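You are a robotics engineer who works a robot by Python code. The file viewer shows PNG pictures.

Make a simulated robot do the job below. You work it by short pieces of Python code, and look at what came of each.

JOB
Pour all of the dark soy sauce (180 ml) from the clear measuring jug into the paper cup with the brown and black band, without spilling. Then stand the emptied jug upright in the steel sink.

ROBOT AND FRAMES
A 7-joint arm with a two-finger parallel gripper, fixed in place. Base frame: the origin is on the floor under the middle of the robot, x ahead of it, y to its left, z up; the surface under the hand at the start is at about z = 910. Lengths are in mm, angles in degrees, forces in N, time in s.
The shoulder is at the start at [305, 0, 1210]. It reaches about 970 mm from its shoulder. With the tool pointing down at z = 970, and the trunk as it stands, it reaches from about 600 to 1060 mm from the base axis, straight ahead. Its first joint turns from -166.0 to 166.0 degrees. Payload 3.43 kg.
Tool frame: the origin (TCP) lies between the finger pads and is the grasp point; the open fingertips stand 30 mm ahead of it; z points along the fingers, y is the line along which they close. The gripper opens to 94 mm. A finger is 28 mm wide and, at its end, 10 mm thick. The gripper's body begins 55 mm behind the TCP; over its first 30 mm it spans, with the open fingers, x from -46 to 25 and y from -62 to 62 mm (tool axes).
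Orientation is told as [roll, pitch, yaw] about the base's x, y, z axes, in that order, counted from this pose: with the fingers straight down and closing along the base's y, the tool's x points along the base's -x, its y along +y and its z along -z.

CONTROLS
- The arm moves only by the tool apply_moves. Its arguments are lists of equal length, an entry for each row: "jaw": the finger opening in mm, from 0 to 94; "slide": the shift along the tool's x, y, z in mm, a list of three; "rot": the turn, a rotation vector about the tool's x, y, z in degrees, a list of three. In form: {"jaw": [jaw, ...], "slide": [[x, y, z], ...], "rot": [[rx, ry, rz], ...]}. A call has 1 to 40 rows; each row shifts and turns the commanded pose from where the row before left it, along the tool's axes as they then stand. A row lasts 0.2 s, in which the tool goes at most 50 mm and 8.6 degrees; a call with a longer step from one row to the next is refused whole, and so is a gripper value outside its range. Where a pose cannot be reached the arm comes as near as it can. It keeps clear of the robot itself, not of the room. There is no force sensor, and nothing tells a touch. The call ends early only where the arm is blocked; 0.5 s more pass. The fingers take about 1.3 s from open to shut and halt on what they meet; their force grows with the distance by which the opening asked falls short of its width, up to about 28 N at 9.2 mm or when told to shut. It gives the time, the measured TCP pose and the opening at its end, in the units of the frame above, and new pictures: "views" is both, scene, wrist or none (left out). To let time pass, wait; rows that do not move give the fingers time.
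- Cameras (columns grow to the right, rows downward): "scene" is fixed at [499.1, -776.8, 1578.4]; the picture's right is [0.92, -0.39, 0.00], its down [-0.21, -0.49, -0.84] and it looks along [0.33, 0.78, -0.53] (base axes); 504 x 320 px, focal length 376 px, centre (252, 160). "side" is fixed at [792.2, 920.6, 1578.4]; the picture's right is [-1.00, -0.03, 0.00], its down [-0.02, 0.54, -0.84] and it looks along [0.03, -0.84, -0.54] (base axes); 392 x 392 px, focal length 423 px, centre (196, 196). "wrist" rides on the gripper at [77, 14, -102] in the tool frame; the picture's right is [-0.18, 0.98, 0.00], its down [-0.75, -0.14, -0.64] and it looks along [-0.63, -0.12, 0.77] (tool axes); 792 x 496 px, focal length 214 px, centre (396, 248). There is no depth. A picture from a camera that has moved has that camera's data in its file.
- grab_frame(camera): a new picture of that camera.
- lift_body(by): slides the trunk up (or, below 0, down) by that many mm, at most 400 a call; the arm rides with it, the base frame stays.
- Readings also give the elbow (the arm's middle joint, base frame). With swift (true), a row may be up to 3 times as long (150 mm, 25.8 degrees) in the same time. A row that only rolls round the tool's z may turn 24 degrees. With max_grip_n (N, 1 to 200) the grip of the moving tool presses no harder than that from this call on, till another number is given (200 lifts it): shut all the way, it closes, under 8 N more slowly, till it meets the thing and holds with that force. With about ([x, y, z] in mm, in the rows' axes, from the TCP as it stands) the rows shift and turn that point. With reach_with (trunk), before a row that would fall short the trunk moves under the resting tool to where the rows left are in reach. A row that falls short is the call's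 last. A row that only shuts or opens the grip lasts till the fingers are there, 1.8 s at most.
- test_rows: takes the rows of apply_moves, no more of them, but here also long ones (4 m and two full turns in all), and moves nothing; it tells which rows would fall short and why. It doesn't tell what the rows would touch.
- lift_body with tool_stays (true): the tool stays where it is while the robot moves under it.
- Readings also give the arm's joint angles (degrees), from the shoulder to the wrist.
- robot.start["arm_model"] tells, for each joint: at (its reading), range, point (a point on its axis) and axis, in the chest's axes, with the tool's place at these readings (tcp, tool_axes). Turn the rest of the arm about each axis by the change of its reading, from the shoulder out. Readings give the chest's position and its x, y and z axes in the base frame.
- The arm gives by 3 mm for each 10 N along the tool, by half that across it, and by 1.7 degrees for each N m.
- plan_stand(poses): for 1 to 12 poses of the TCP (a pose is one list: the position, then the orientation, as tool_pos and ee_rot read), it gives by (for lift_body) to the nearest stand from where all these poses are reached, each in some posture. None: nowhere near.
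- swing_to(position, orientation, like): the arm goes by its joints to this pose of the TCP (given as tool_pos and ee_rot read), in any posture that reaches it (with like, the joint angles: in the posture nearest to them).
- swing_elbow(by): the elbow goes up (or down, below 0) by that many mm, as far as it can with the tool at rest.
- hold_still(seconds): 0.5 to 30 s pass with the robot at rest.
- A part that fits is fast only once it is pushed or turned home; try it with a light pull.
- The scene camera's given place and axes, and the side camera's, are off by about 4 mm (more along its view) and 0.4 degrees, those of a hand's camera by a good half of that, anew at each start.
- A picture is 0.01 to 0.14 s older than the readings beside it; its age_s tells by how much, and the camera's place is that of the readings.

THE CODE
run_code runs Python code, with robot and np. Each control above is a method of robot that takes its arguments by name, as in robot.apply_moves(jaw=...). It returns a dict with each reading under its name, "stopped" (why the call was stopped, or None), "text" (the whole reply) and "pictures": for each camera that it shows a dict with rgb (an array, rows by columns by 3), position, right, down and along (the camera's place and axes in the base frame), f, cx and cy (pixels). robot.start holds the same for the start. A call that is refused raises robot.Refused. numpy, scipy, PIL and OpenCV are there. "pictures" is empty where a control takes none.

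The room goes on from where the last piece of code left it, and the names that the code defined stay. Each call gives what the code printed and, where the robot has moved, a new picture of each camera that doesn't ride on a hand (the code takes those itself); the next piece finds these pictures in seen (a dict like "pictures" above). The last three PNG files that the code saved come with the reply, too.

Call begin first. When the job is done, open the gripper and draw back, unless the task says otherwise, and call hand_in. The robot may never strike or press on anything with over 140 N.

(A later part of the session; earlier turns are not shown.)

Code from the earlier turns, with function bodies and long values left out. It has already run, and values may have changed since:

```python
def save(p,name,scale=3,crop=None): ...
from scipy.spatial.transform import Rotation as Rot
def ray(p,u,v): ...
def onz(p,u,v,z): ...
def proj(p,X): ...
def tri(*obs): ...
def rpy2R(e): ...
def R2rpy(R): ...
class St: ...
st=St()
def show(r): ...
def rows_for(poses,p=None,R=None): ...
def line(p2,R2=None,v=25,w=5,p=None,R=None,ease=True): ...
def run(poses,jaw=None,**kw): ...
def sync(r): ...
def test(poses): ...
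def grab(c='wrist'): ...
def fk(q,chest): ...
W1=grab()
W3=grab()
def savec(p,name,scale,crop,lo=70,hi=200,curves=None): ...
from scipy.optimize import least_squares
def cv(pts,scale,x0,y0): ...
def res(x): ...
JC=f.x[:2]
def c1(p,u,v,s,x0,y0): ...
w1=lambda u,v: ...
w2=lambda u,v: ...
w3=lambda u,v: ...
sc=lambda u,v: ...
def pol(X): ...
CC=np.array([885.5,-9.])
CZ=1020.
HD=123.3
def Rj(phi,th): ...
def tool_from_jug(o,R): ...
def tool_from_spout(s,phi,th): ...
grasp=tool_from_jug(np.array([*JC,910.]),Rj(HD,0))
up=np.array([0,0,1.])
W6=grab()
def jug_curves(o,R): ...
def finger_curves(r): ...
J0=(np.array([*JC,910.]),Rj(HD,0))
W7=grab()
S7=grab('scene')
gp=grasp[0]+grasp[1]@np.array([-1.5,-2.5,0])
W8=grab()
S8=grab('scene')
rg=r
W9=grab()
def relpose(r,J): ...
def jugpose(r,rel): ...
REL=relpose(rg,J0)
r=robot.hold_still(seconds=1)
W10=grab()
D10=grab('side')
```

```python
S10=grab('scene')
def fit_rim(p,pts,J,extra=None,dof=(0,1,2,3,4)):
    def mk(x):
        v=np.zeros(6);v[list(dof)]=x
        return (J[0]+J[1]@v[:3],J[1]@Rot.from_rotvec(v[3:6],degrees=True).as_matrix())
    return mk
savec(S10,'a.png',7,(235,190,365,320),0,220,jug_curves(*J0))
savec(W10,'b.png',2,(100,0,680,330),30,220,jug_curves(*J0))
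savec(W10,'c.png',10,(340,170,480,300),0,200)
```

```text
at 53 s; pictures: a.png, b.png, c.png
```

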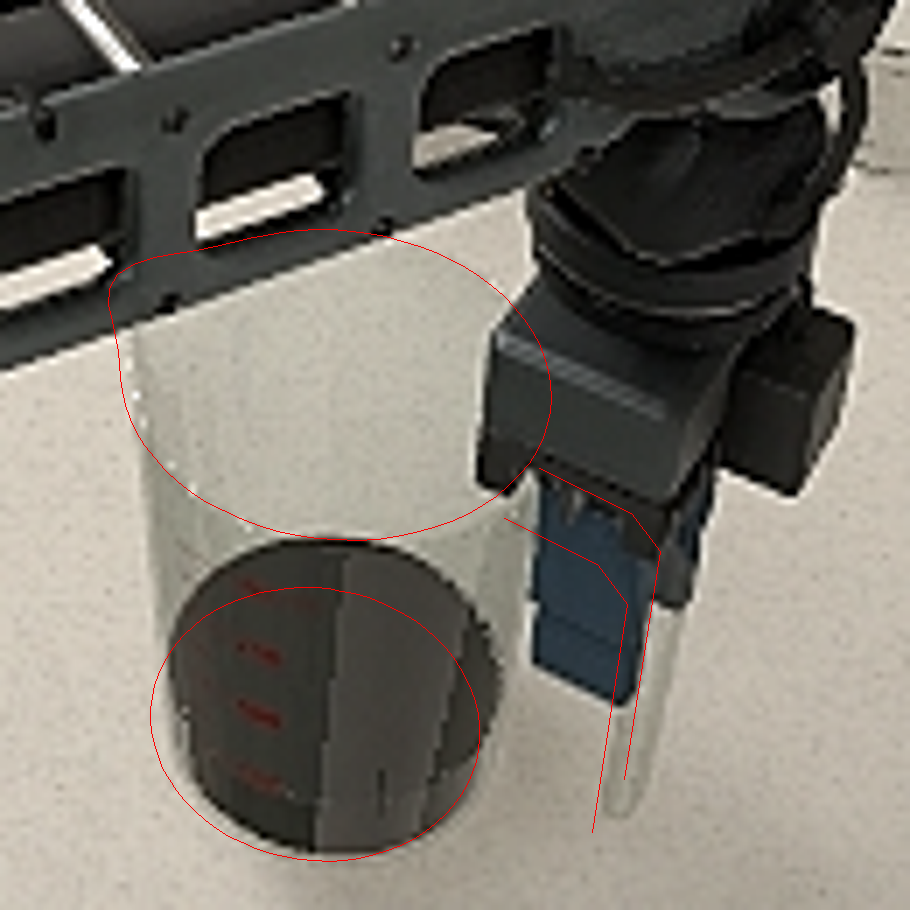

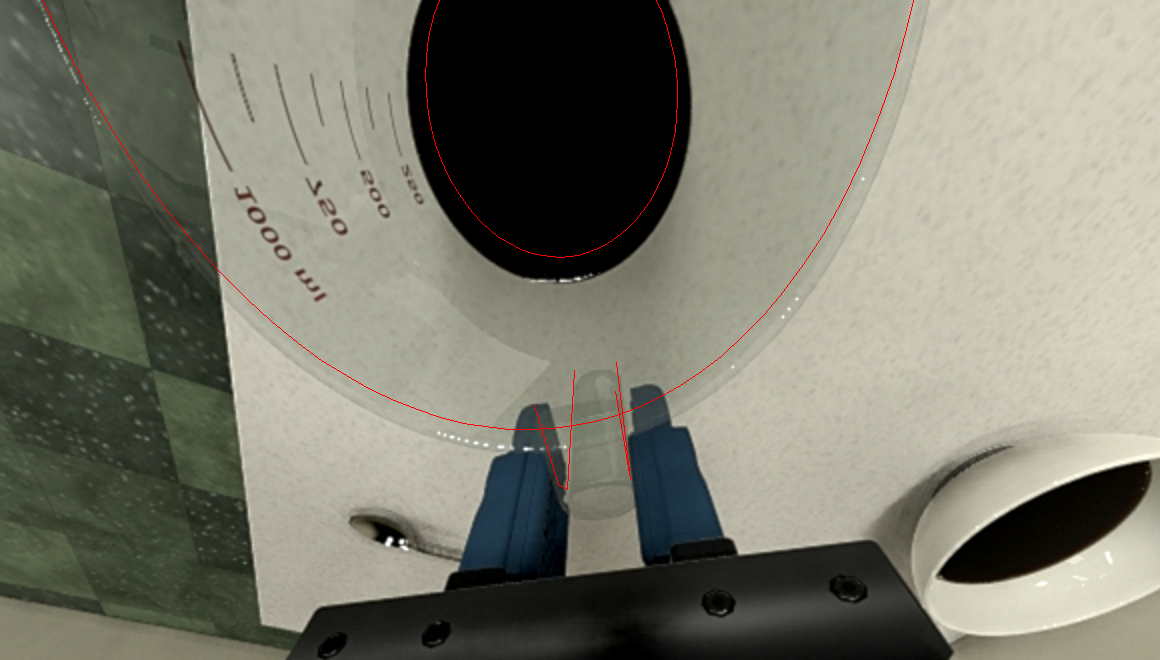

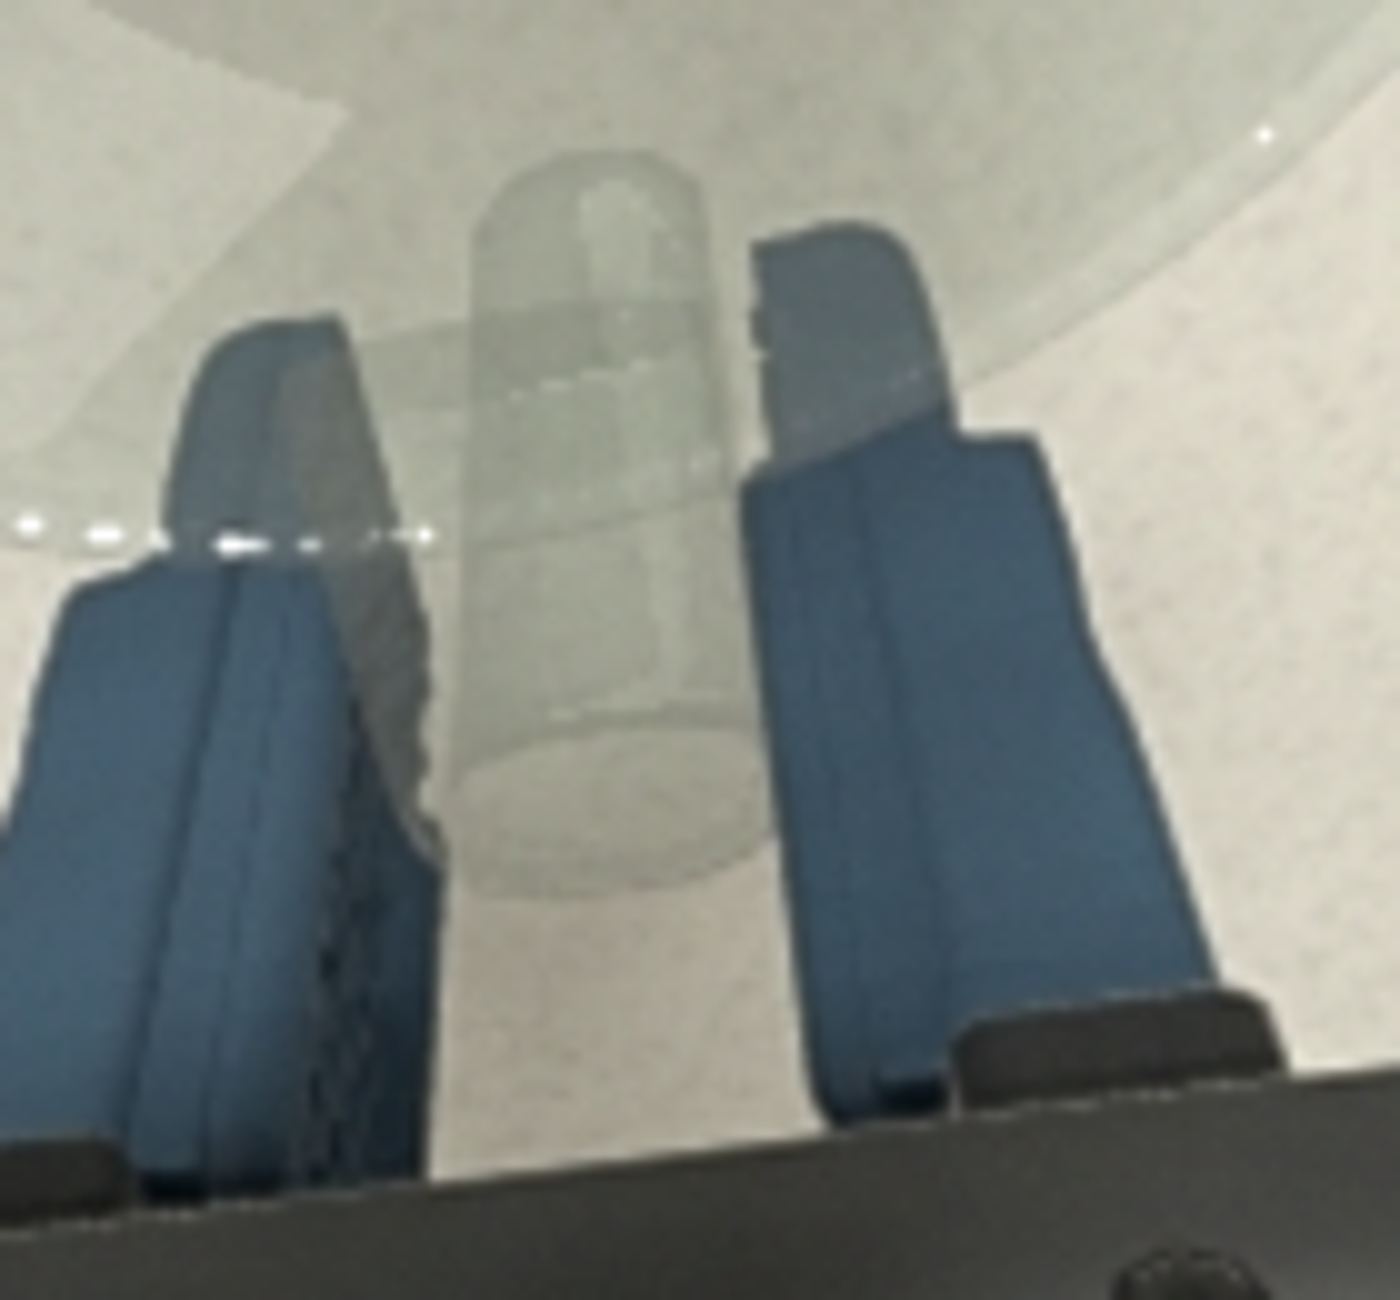

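```python
r=robot.hold_still(seconds=1); show(r)
r=run([(st.p,st.R)],jaw=50)
r=robot.hold_still(seconds=0.5); W11=grab()
r=run(line(st.p+up*80,v=15)); r=robot.hold_still(seconds=0.5); W12=grab()
r=run([(st.p,st.R)],jaw=10); r=robot.hold_still(seconds=0.7); show(r); Wa=grab(); savec(Wa,'a.png',8,(340,170,480,300),0,200,finger_curves(r))
r=run([(st.p,st.R)],jaw=0); r=robot.hold_still(seconds=0.7); show(r); Wb=grab(); savec(Wb,'b.png',8,(340,170,480,300),0,200)
savec(W3,'c.png',6,(440,170,600,300),0,130)
```

```text
t 54.5 pos [807.1, -388.8, 1037.3] rot [0.4, 0.0, -56.6] w 26.1 q [75.0, 95.8, -92.9, 79.6, 96.4, -87.9, 61.0] elbow [447.6, -376.3, 1251.2] chestz 1212.1 stopped None
t 55.2 pos [806.6, -388.5, 1037.4] rot [0.4, 0.1, -56.6] w 50.2 q [75.0, 95.8, -92.8, 79.7, 96.4, -88.0, 61.0] elbow [447.6, -376.3, 1251.2] chestz 1212.1 stopped None
  err [-0.3  0.6  0.4] 0.42
t 57.9 pos [807.2, -386.6, 1118.1] rot [0.4, 0.1, -56.6] w 50.2 q [74.4, 101.5, -88.4, 77.0, 101.1, -93.9, 59.7] elbow [447.3, -370.1, 1291.4] chestz 1208.8 stopped None
  err [0.3 2.5 1.1] 0.42
t 59.6 pos [807.9, -389.9, 1118.0] rot [0.3, 0.1, -56.6] w 10.2 q [74.4, 101.5, -88.4, 76.8, 101.1, -94.0, 59.6] elbow [449.3, -368.6, 1294.5] chestz 1208.8 stopped None
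  err [ 1.  -0.8  1. ] 0.33
t 60.3 pos [807.9, -389.9, 1118.0] rot [0.3, 0.1, -56.6] w 10.2 q [74.4, 101.5, -88.4, 76.8, 101.1, -94.0, 59.6] elbow [449.3, -368.6, 1294.5] chestz 1208.8 stopped None
t 61.1 pos [807.5, -388.1, 1117.8] rot [0.2, 0.3, -56.6] w 0.1 q [74.4, 101.5, -88.4, 76.9, 101.2, -94.1, 59.6] elbow [449.8, -366.1, 1293.9] chestz 1208.8 stopped None
  err [0.6 1.  0.8] 0.37
t 61.8 pos [808.6, -388.5, 1117.2] rot [0.2, 0.3, -56.6] w 0.1 q [74.3, 101.5, -88.4, 76.8, 101.2, -94.1, 59.6] elbow [447.1, -370.8, 1293.3] chestz 1208.8 stopped None
at 62 s; pictures: scene, side, a.png, b.png, c.png
```

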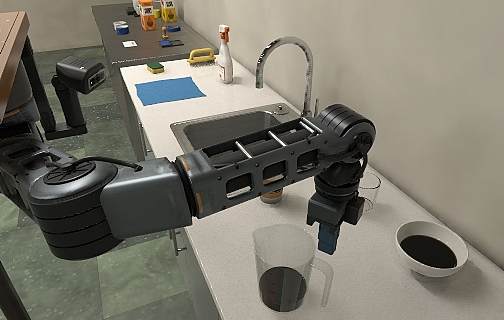

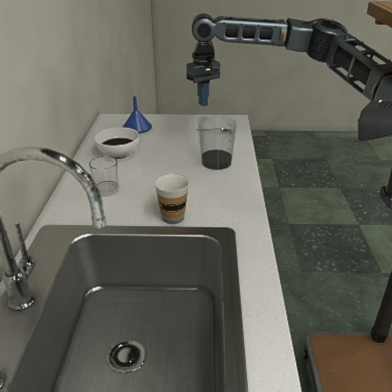

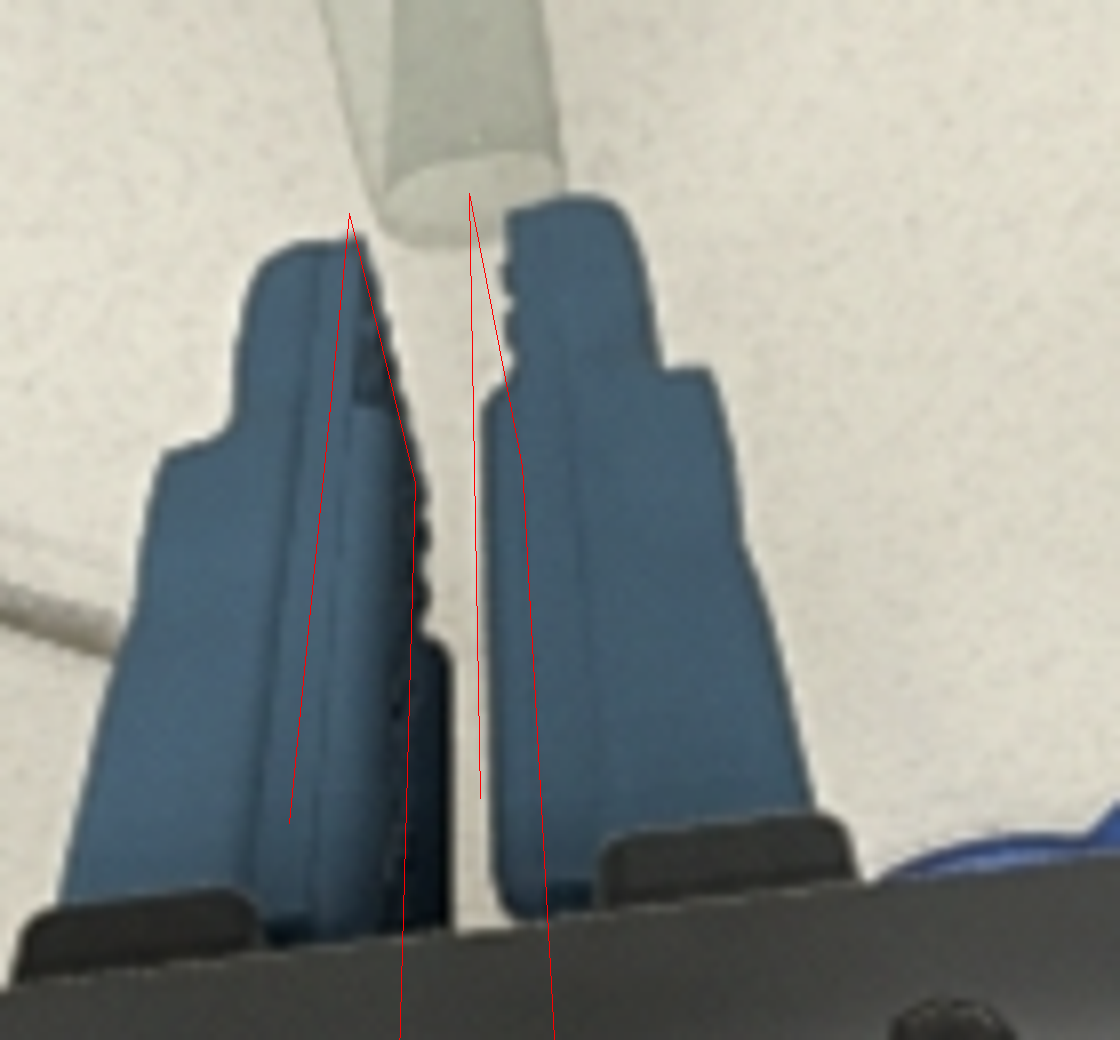

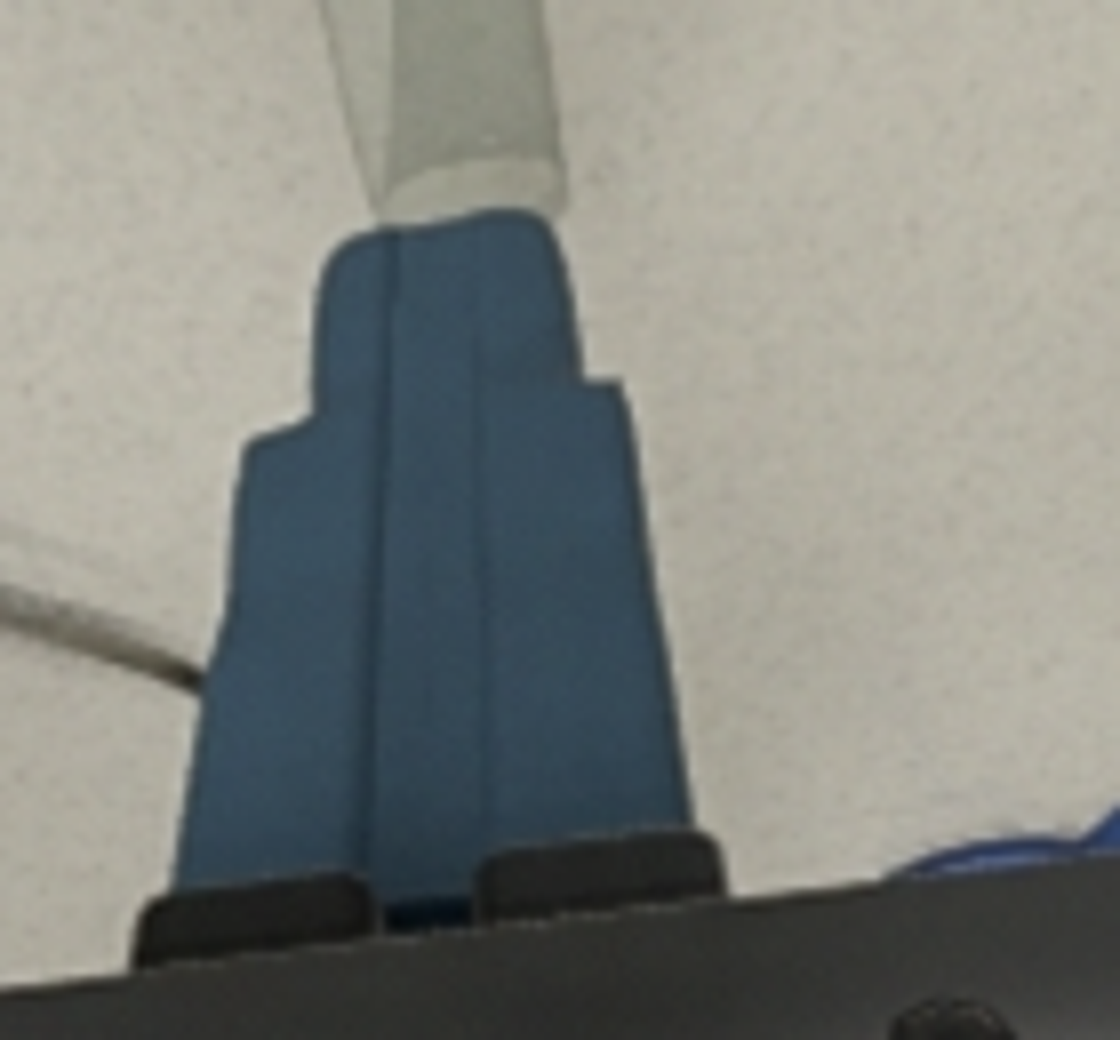

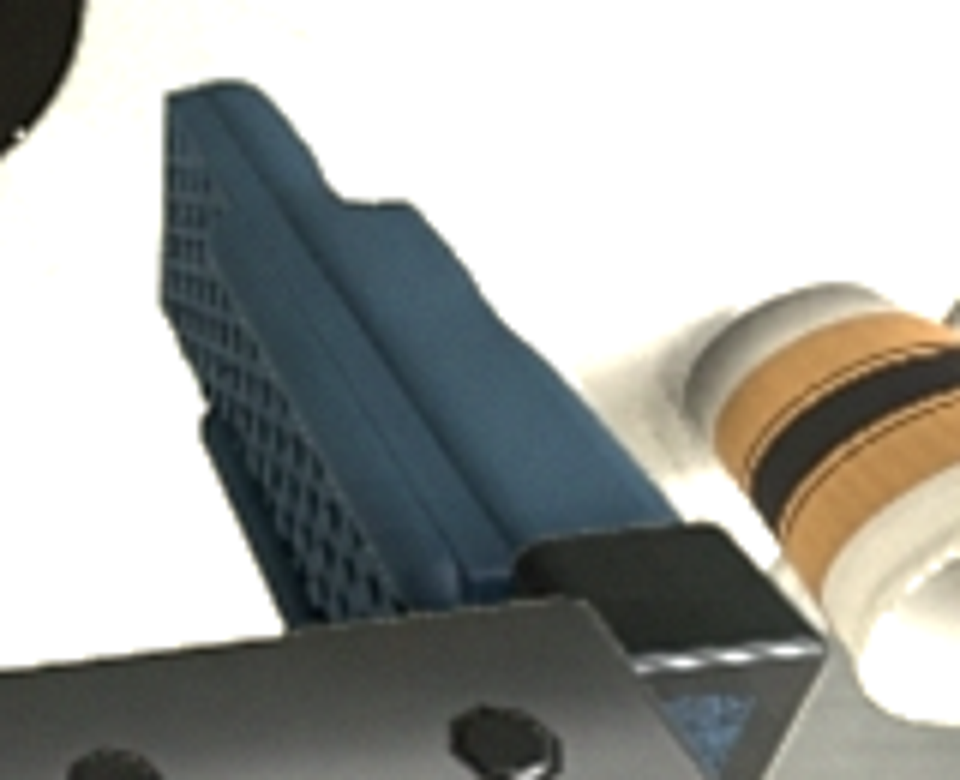

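```python
import cv2
def liquid_fit(p,z=943,near=None):
    g=p['rgb'].astype(float).max(2); m=(g<22).astype(np.uint8)
    n,lab,stt,cen=cv2.connectedComponentsWithStats(m)
    u,v=proj(p,[*(JC if near is None else near),z])[0]; k=lab[int(np.clip(v,2,490)),int(u)]
    cs,_=cv2.findContours((lab==k).astype(np.uint8),cv2.RETR_EXTERNAL,cv2.CHAIN_APPROX_NONE); c=max(cs,key=len)[:,0]; c=c[c[:,1]>1]
    X=np.array([onz(p,a+.5,b+.5,z) for a,b in c])[:,:2]
    f=least_squares(lambda x:np.hypot(*(X-x[:2]).T)-x[2],[*X.mean(0),49],loss='soft_l1'); return f.x,np.std(f.fun)
for n,p in dict(W1=W1,W6=W6,W7=W7,W8=W8,W9=W9,W10=W10,W11=W11,W12=W12,Wa=Wa,Wb=Wb).items(): print(n,*liquid_fit(p))
r=run([(st.p,st.R)],jaw=50); r=robot.hold_still(seconds=0.5); W13=grab()
x,_=liquid_fit(W13); x6,_=liquid_fit(W6)
JC1=JC+(x[:2]-x6[:2]); print(JC1); J1=(np.array([*JC1,910.]),Rj(HD,0))
savec(W13,'a.png',4,(240,0,500,250),30,220,jug_curves(*J1))
```

```text
W1 [ 762.3 -315.5   47. ] 0.4516756120683053
W6 [ 761.3 -315.1   47.5] 0.43472993104441215
W7 [ 762.2 -315.2   47.5] 0.45407158382059576
W8 [ 762.1 -316.    47.5] 0.46365443830098896
W9 [ 761.1 -315.5   47.5] 0.40776989249939993
W10 [ 764.5 -319.2   47.6] 0.4538710078808171
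W11 [ 764.6 -319.    47.7] 0.3829939106973958
W12 [ 764.3 -319.6   47.3] 0.41402552453274954
Wa [ 764.6 -320.8   47.4] 0.45680941923441853
Wb [ 764.5 -320.7   47.5] 0.3961856581275924
t 63.0 pos [808.4, -388.9, 1117.2] rot [0.3, 0.2, -56.6] w 50.4 q [74.5, 101.4, -88.3, 77.0, 101.0, -94.0, 59.6] elbow [451.0, -371.7, 1289.5] chestz 1208.8 stopped None
  err [1.5 0.2 0.2] 0.37
[ 764.8 -321. ]
at 64 s; pictures: scene, side, a.png
```

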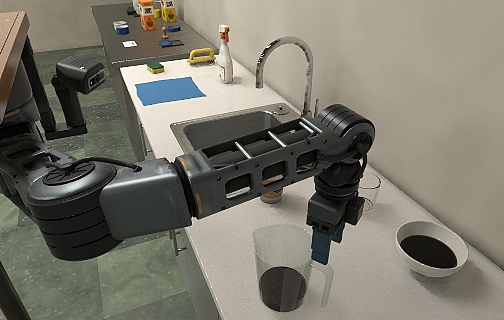

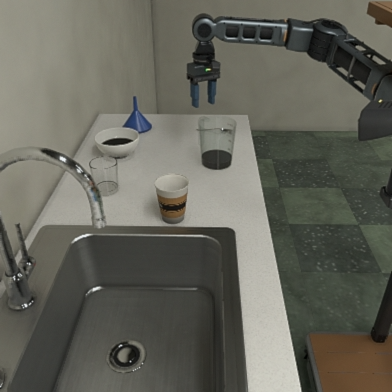

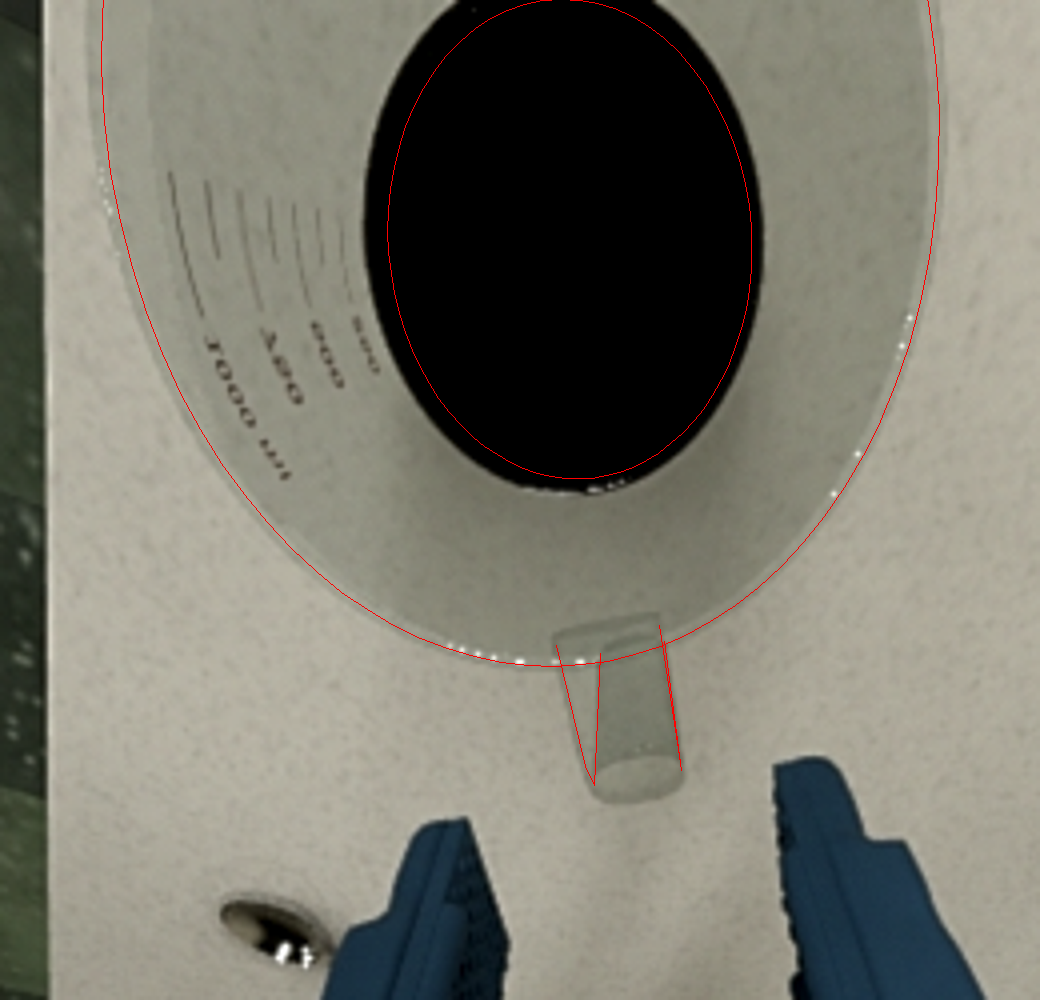

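```python
JC1=np.array([764.6,-320.0]); J1=(np.array([*JC1,910.]),Rj(HD,0))
gp=J1[0]+J1[1]@np.array([-84,2.5,138.])
r=run(line(gp,grasp[1],v=10),jaw=44); r=robot.hold_still(seconds=0.5); show(r)
r=run([(st.p,st.R)]*1,jaw=0); r=robot.hold_still(seconds=1.0); show(r)
rg=r; Wg=grab(); print(liquid_fit(Wg)); REL=relpose(rg,J1); print(REL[0])
savec(Wg,'a.png',2,(100,0,680,330),30,220,jug_curves(*J1))
ims=[]
for k in range(3):
    r=run(line(st.p+up*4,v=2)); r=robot.hold_still(seconds=0.5); Wk=grab(); print(r['gripper_width'],liquid_fit(Wk))
savec(Wk,'b.png',2,(100,0,680,330),30,220,jug_curves(*jugpose(r,REL)))
Sk=grab('scene'); savec(Sk,'c.png',7,(235,190,365,320),0,220,jug_curves(*jugpose(r,REL)))
```

```text
t 66.0 pos [808.9, -391.4, 1049.1] rot [0.3, 0.3, -56.6] w 44.2 q [74.7, 96.9, -92.5, 78.6, 97.6, -88.8, 60.2] elbow [447.7, -374.5, 1256.7] chestz 1211.0 stopped None
  err [0.3 0.2 1.1] 0.44
t 66.5 pos [809.0, -391.3, 1049.3] rot [0.3, 0.3, -56.6] w 44.2 q [74.7, 96.9, -92.5, 78.6, 97.6, -88.8, 60.2] elbow [447.7, -374.5, 1256.7] chestz 1211.0 stopped None
t 67.7 pos [808.9, -391.5, 1048.9] rot [0.4, 0.2, -56.5] w 25.8 q [74.8, 96.8, -92.4, 78.8, 97.4, -88.6, 60.3] elbow [447.4, -375.3, 1257.4] chestz 1211.0 stopped None
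  err [0.3 0.1 0.9] 0.49
t 68.7 pos [808.9, -391.4, 1048.9] rot [0.4, 0.2, -56.5] w 25.8 q [74.8, 96.8, -92.4, 78.8, 97.4, -88.6, 60.3] elbow [447.4, -375.3, 1257.4] chestz 1211.0 stopped None
(array([ 764.3, -320.3,   47.5]), np.float64(0.4361566806955327))
[ 83.5   1.5 139.2]
t 69.7 pos [808.5, -392.1, 1052.4] rot [0.5, -0.1, -56.6] w 21.8 q [74.9, 97.0, -92.1, 78.8, 97.5, -88.8, 60.3] elbow [448.8, -376.0, 1257.9] chestz 1210.9 stopped None
  err [-0.1 -0.5  0.4] 0.52
21.9 (array([ 764.8, -322.9,   47.6]), np.float64(0.4175637813089972))
t 71.2 pos [809.9, -392.4, 1055.3] rot [0.4, -0.4, -56.6] w 21.9 q [75.0, 97.3, -91.9, 79.0, 97.4, -88.9, 60.4] elbow [448.1, -377.1, 1262.3] chestz 1210.9 stopped None
  err [ 1.3 -0.8 -0.7] 0.57
21.9 (array([ 766.4, -322.1,   48.5]), np.float64(0.3752671370860749))
t 72.8 pos [809.9, -391.7, 1059.5] rot [0.5, -0.3, -56.6] w 21.9 q [74.9, 97.5, -91.6, 78.9, 97.6, -89.3, 60.4] elbow [447.8, -376.6, 1264.7] chestz 1210.9 stopped None
  err [ 1.3 -0.1 -0.5] 0.59
21.9 (array([ 766.8, -322.4,   48.9]), np.float64(0.4680134538750682))
at 73 s; pictures: scene, side, a.png, b.png, c.png
```

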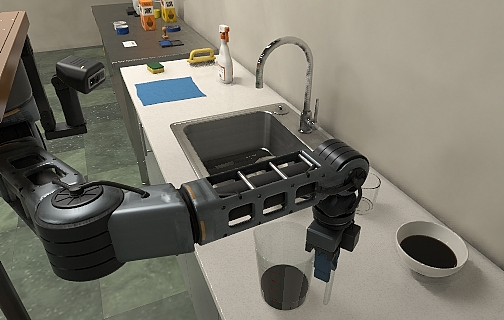

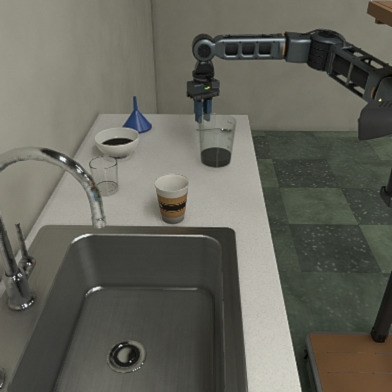

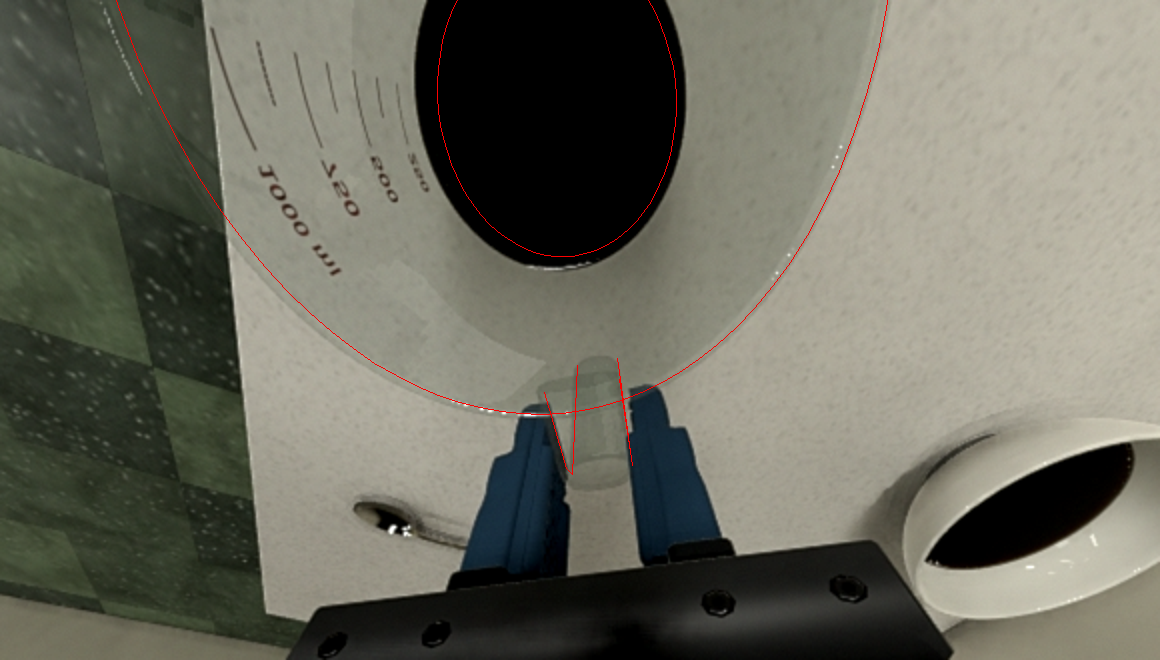

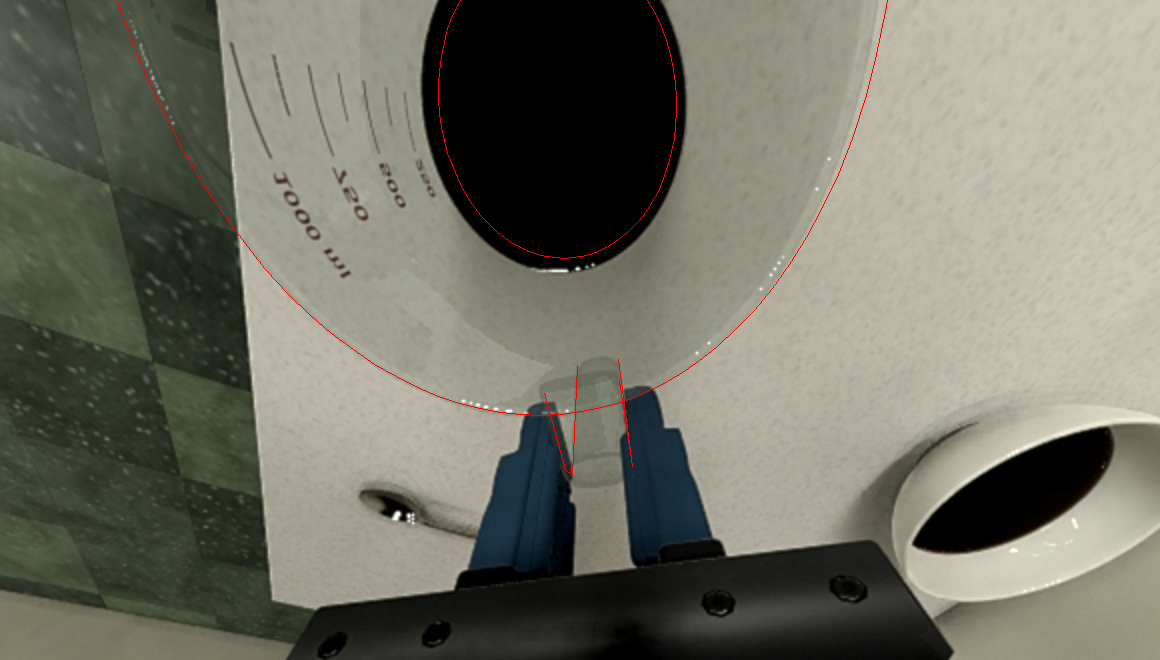

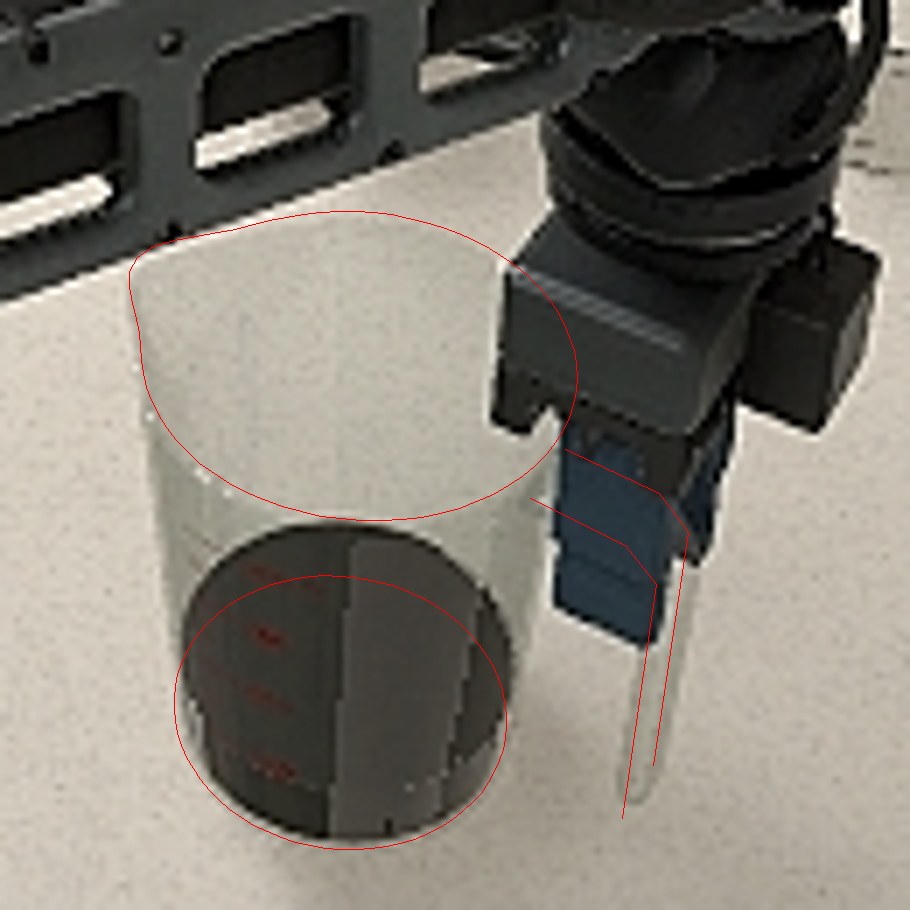

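```python
def dark_img(p):
    g=p['rgb'].astype(np.float32)[:,:,1]
    bg=cv2.morphologyEx(g,cv2.MORPH_CLOSE,np.ones((7,7),np.uint8)); bg=cv2.GaussianBlur(bg,(0,0),1.5)
    return np.clip((bg-g)/(bg+5),0,1)
# 3D points of the marks, from the picture at the grip (jug standing)
def on_cone(p,u,v,J):
    o,d=ray(p,u,v); o=J[1].T@(o-J[0]); d=J[1].T@d
    ts=np.arange(40,320,0.05); X=o+ts[:,None]*d; f=np.hypot(X[:,0],X[:,1])-(49.5+9.5*X[:,2]/145)
    i=np.where((f[:-1]<0)&(f[1:]>=0))[0][-1]; return X[i]
dk=dark_img(Wg); m=np.zeros_like(dk,bool)
poly=np.array([[195,5],[225,5],[300,25],[322,95],[300,125],[268,146],[225,105]]); mm=np.zeros(dk.shape,np.uint8); cv2.fillPoly(mm,[poly],1)
vv,uu=np.where((dk>0.22)&(mm>0)&(Wg['rgb'][:,:,0].astype(int)>Wg['rgb'][:,:,1].astype(int)+3))
MK=np.array([on_cone(Wg,u+.5,v+.5,J1) for u,v in zip(uu,vv)]); print(len(MK),MK.min(0),MK.max(0))
from scipy.ndimage import map_coordinates, gaussian_filter
from scipy.optimize import minimize
PIV=np.array([-88,0,125.])
def dJ(J,x):
    Rr=Rot.from_rotvec([x[3] if len(x)>3 else 0,x[2],x[4] if len(x)>4 else 0],degrees=True).as_matrix()
    return (J[0]+J[1]@(PIV+np.array([x[0],0,x[1]])-Rr@PIV),J[1]@Rr)
def track(p,r,x0=(0,0,0),full=False):
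    J=jugpose(r,REL); dk=dark_img(p); x=np.array(x0,float)
    if full and len(x)==3: x=np.r_[x,0,0]
    for sg in (4,2,0.8):
        d=gaussian_filter(dk,sg)
        def cost(x):
            j=dJ(J,x); uv=proj(p,j[0]+MK@j[1].T)-.5
            return -map_coordinates(d,[uv[:,1],uv[:,0]],order=1).mean()
        x=minimize(cost,x,method='Nelder-Mead',options=dict(initial_simplex=x+np.vstack([np.zeros(len(x)),np.eye(len(x))*sg*0.5]),xatol=.01,fatol=1e-6,maxiter=1500)).x
    return x,-cost(x),dJ(J,x)
np.set_printoptions(precision=2)
print(track(Wg,rg)[:2]); x,c,J=track(Wk,r,(0,-3,1)); print(x,c,J[0]); print(track(Wk,r,x,True)[:2])
r=run(line(st.p+up*18,v=4)); r=robot.hold_still(seconds=1); Wk=grab(); x,c,J=track(Wk,r,x); print(x,c,J[0])
r=robot.hold_still(seconds=5); Wk=grab(); x,c,J=track(Wk,r,x); print(x,c,J[0],r['gripper_width']); print(track(Wk,r,x,True)[:2])
savec(Wk,'b.png',2,(100,0,680,330),30,220,jug_curves(*J)+[(J[0]+J[1]@m_)[None] for m_ in MK[::25]])
Sk=grab('scene'); savec(Sk,'c.png',7,(235,190,365,320),0,220,jug_curves(*J))
```

```text
343 [-21.   51.1  40.5] [ 19.8  57.8 127.6]
(array([ 0.01, -0.  , -0.  ]), np.float32(0.2823798))
[-1.07 -3.55  0.33] 0.25516576 [ 767.53 -322.97  915.79]
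(array([-0.68,  0.57, -0.38, -5.78,  0.43]), np.float32(0.1985229))
t 75.2 pos [809.8, -392.0, 1079.4] rot [0.3, -0.1, -56.6] w 21.9 q [74.6, 98.6, -90.3, 78.0, 98.6, -91.2, 60.1] elbow [446.4, -374.2, 1275.7] chestz 1210.9 stopped None
  err [ 1.17 -0.42  1.4 ] 0.33
[ 0.49 -2.9   0.29] 0.24972503 [ 765.7  -321.44  936.51]
[ 0.48 -2.9   0.3 ] 0.250502 [ 765.71 -321.46  936.5 ] 21.9
(array([ 10.01, -13.36,  -1.5 , -11.26,  10.02]), np.float32(0.15560867))
at 81 s; pictures: scene, side, b.png, c.png
```

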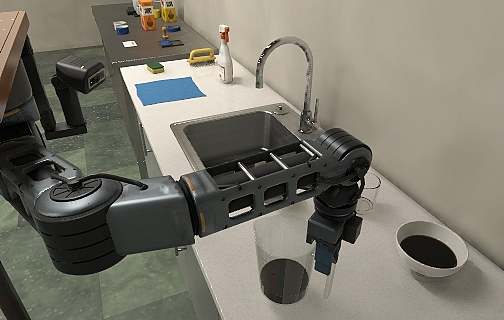

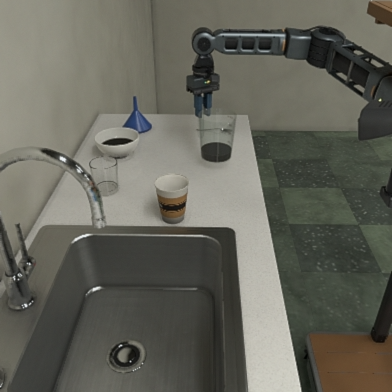

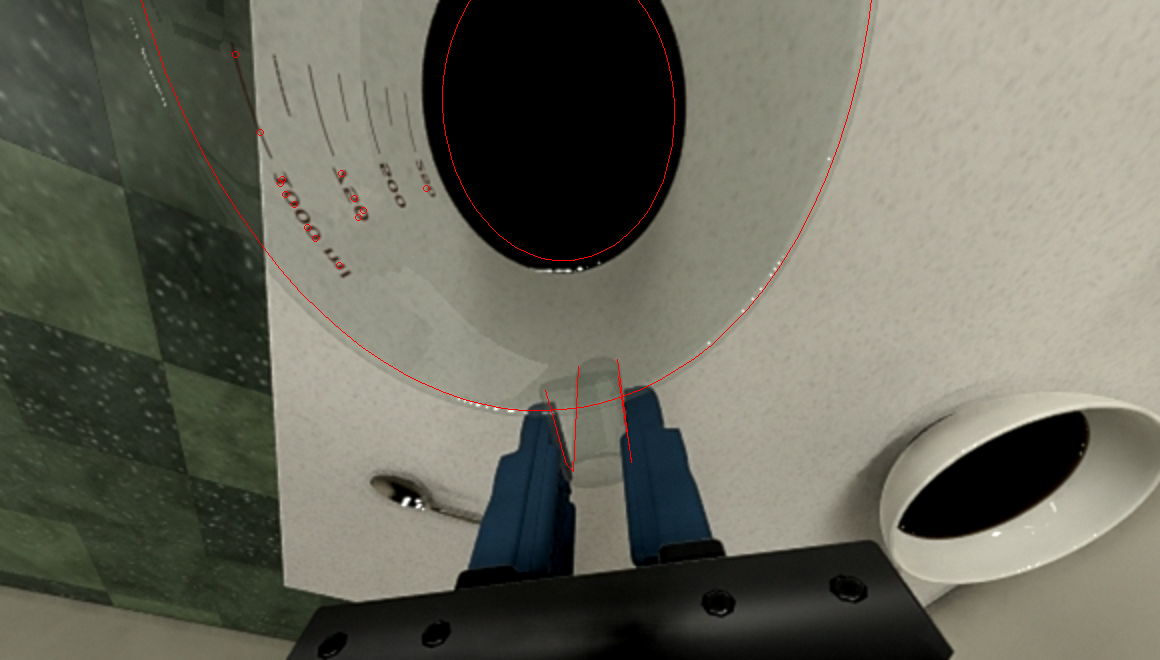

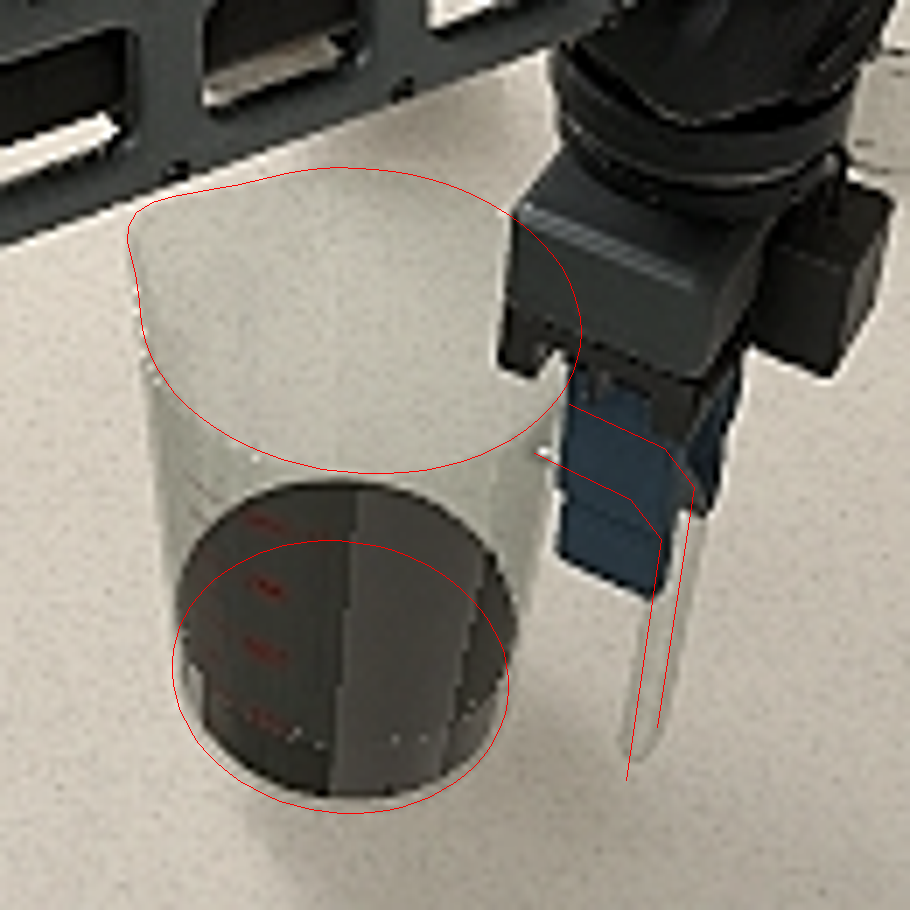

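```python
# hand camera fixed in the tool frame
def cam_in_tool(p,r):
    P_=np.array(r['tool_pos']);R=rpy2R(r['ee_rot'])
    return dict(position=R.T@(p['position']-P_),right=R.T@p['right'],down=R.T@p['down'],along=R.T@p['along'],f=p['f'],cx=p['cx'],cy=p['cy'])
CT=cam_in_tool(Wg,rg); print(CT)
ID={'tool_pos':[0,0,0],'ee_rot':R2rpy(np.eye(3))}
def track_t(p,x0):
    q=dict(CT,rgb=p['rgb']); return track(q,ID,x0)
XS,c,REL2=track_t(Wk,x); print(XS,c,REL2[0])
G_R=REL2[1].T; G_p=-REL2[1].T@REL2[0]; G_p[1]=0; print(G_p,G_R)
G_R=Rot.from_euler('y',-XS[2],degrees=True).as_matrix()@np.diag([1.,-1,-1]); SP=np.array([72,0,145.])
def jug_now(r):
    p=np.array(r['tool_pos']);R=rpy2R(r['ee_rot']); Rj_=R@G_R.T; return p-Rj_@G_p,Rj_
# outer surface of the jug
a=np.radians(np.arange(-180,180,4.)); zz=np.arange(0,146,2.5); A_,Z_=np.meshgrid(a,zz)
RR=50+9.5*Z_/145+13*np.exp(-(np.degrees(A_)/17)**2)*np.clip((Z_-95)/50,0,1)
SURF=np.c_[(RR*np.cos(A_)).ravel(),(RR*np.sin(A_)).ravel(),Z_.ravel()]
def clear(s,phi,th):
    R=Rj(phi,th); X=(SURF-SP)@R.T+s
    d=np.hypot(np.maximum(np.hypot(*(X[:,:2]-CC).T)-45,0),np.maximum(X[:,2]-CZ,0)); return round(d.min(),1),round(X[:,2].min())
PHI=190
fw=np.array([np.cos(np.radians(PHI)),np.sin(np.radians(PHI))])
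def lip(back,z): return np.array([*(CC-fw*back),z])
way=[(20,lip(10,1190)),(30,lip(10,1130)),(42,lip(10,1075)),(54,lip(10,1046)),(62,lip(10,1040)),(76,lip(10,1037)),(90,lip(8,1037)),(105,lip(6,1038))]
for th,s in way: print(th,s,clear(s,PHI,th),tool_from_spout(s,PHI,th)[0])
test([(st.p+up*125,st.R)]+[tool_from_spout(s,PHI,th) for th,s in way])
r=run(line(st.p+up*125,v=12)); Wk=grab(); print(track_t(Wk,XS)[:2])
```

```text
{'position': array([  76.59,   14.35, -101.94]), 'right': array([-0.18,  0.98, -0.  ]), 'down': array([-0.75, -0.14, -0.64]), 'along': array([-0.63, -0.12,  0.77]), 'f': 213.7, 'cx': 396.0, 'cy': 248.0}
[-1.41 -3.48  0.49] 0.2513584 [ 81.     1.46 143.44]
[-82.74   0.   142.43] [[ 1.    0.    0.01]
 [ 0.   -1.   -0.01]
 [ 0.01  0.01 -1.  ]]
20 [ 895.35   -7.26 1190.  ] (np.float64(54.3), 1061) [1039.41   18.14 1240.51]
30 [ 895.35   -7.26 1130.  ] (np.float64(44.5), 1015) [1028.58   16.23 1205.14]
42 [ 895.35   -7.26 1075.  ] (np.float64(27.4), 982) [1010.29   13.   1176.63]
54 [ 895.35   -7.26 1046.  ] (np.float64(13.5), 979) [ 986.97    8.89 1169.68]
62 [ 895.35   -7.26 1040.  ] (np.float64(13.2), 991) [ 969.12    5.75 1175.42]
76 [ 895.35   -7.26 1037.  ] (np.float64(16.5), 1023) [ 934.67   -0.33 1186.52]
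90 [ 893.38   -7.61 1037.  ] (np.float64(16.5), 1036) [ 895.91   -7.16 1191.74]
105 [ 891.41   -7.96 1038.  ] (np.float64(17.5), 1038) [ 854.41  -14.48 1188.13]
every row is in reach
t 85.2 pos [809.6, -391.7, 1204.1] rot [0.2, -0.1, -56.6] w 21.9 q [72.5, 108.0, -85.4, 70.3, 105.7, -99.8, 56.5] elbow [457.7, -352.5, 1337.5] chestz 1210.8 stopped None
  err [ 0.97 -0.12  1.1 ] 0.25
(array([-1.41, -3.69,  0.54]), np.float32(0.1811485))
at 85 s; pictures: scene, side
```

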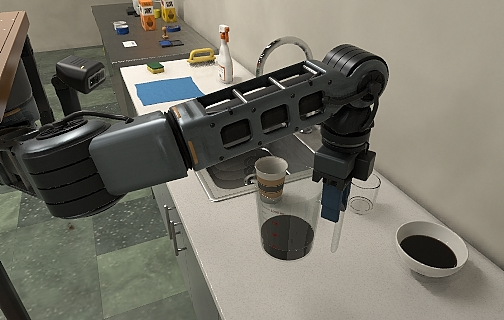

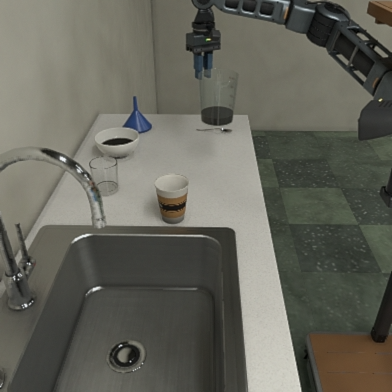

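```python
def spout_path(pts,n,ease=True):
    ths=np.array([p[0] for p in pts]); ss=np.array([p[1] for p in pts]); s=np.arange(1,n+1)/n
    if ease: s=(1-np.cos(np.pi*s))/2
    out=[]
    for a in s:
        th=ths[0]+(ths[-1]-ths[0])*a; o=np.argsort(ths)
        out.append(tool_from_spout([np.interp(th,ths[o],ss[o,k]) for k in range(3)],PHI,th))
    return out
r=run(line(*tool_from_spout(way[0][1],PHI,20),v=20,w=3)); Wk=grab(); print(track_t(Wk,XS)[:2])
r=run(spout_path(way[0:3],24)); r=robot.hold_still(seconds=1); Wk=grab(); print(track_t(Wk,XS)[:2])
def cup_curve():
    a=np.radians(np.arange(0,361,10)); return [np.c_[CC[0]+44*np.cos(a),CC[1]+44*np.sin(a),CZ+0*a],np.array([[*CC,CZ]])]
def views(r,ov=True):
    J=jug_now(r); cs=jug_curves(*J)+cup_curve() if ov else None
    S_=grab('scene'); D_=grab('side')
    savec(S_,'a.png',6,(220,70,390,220),0,230,cs); savec(D_,'b.png',6,(80,80,240,235),0,220,cs)
    print('spout',J[0]+J[1]@SP); return S_,D_
views(r); save(Wk,'c.png',1.5)
```

```text
t 93.6 pos [1039.5, 19.5, 1243.3] rot [0.0, -19.6, 10.1] w 21.9 q [28.3, 107.9, -83.5, 58.3, 94.7, -86.3, 21.8] elbow [659.4, -147.2, 1338.7] chestz 1211.5 stopped None
  err [0.09 1.36 2.79] 0.14
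(array([-1.35, -3.61,  0.61]), np.float32(0.22167607))
t 98.5 pos [1010.5, 13.5, 1180.4] rot [-0.2, -41.6, 9.9] w 21.9 q [45.1, 102.2, -84.9, 92.6, 74.5, -62.7, 44.6] elbow [608.3, -249.4, 1299.0] chestz 1209.4 stopped None
  err [0.21 0.5  3.77] 0.29
(array([-1.31, -3.64,  0.63]), np.float32(0.23508741))
spout [ 895.79   -6.73 1078.68]
at 100 s; pictures: scene, side, a.png, b.png, c.png
```

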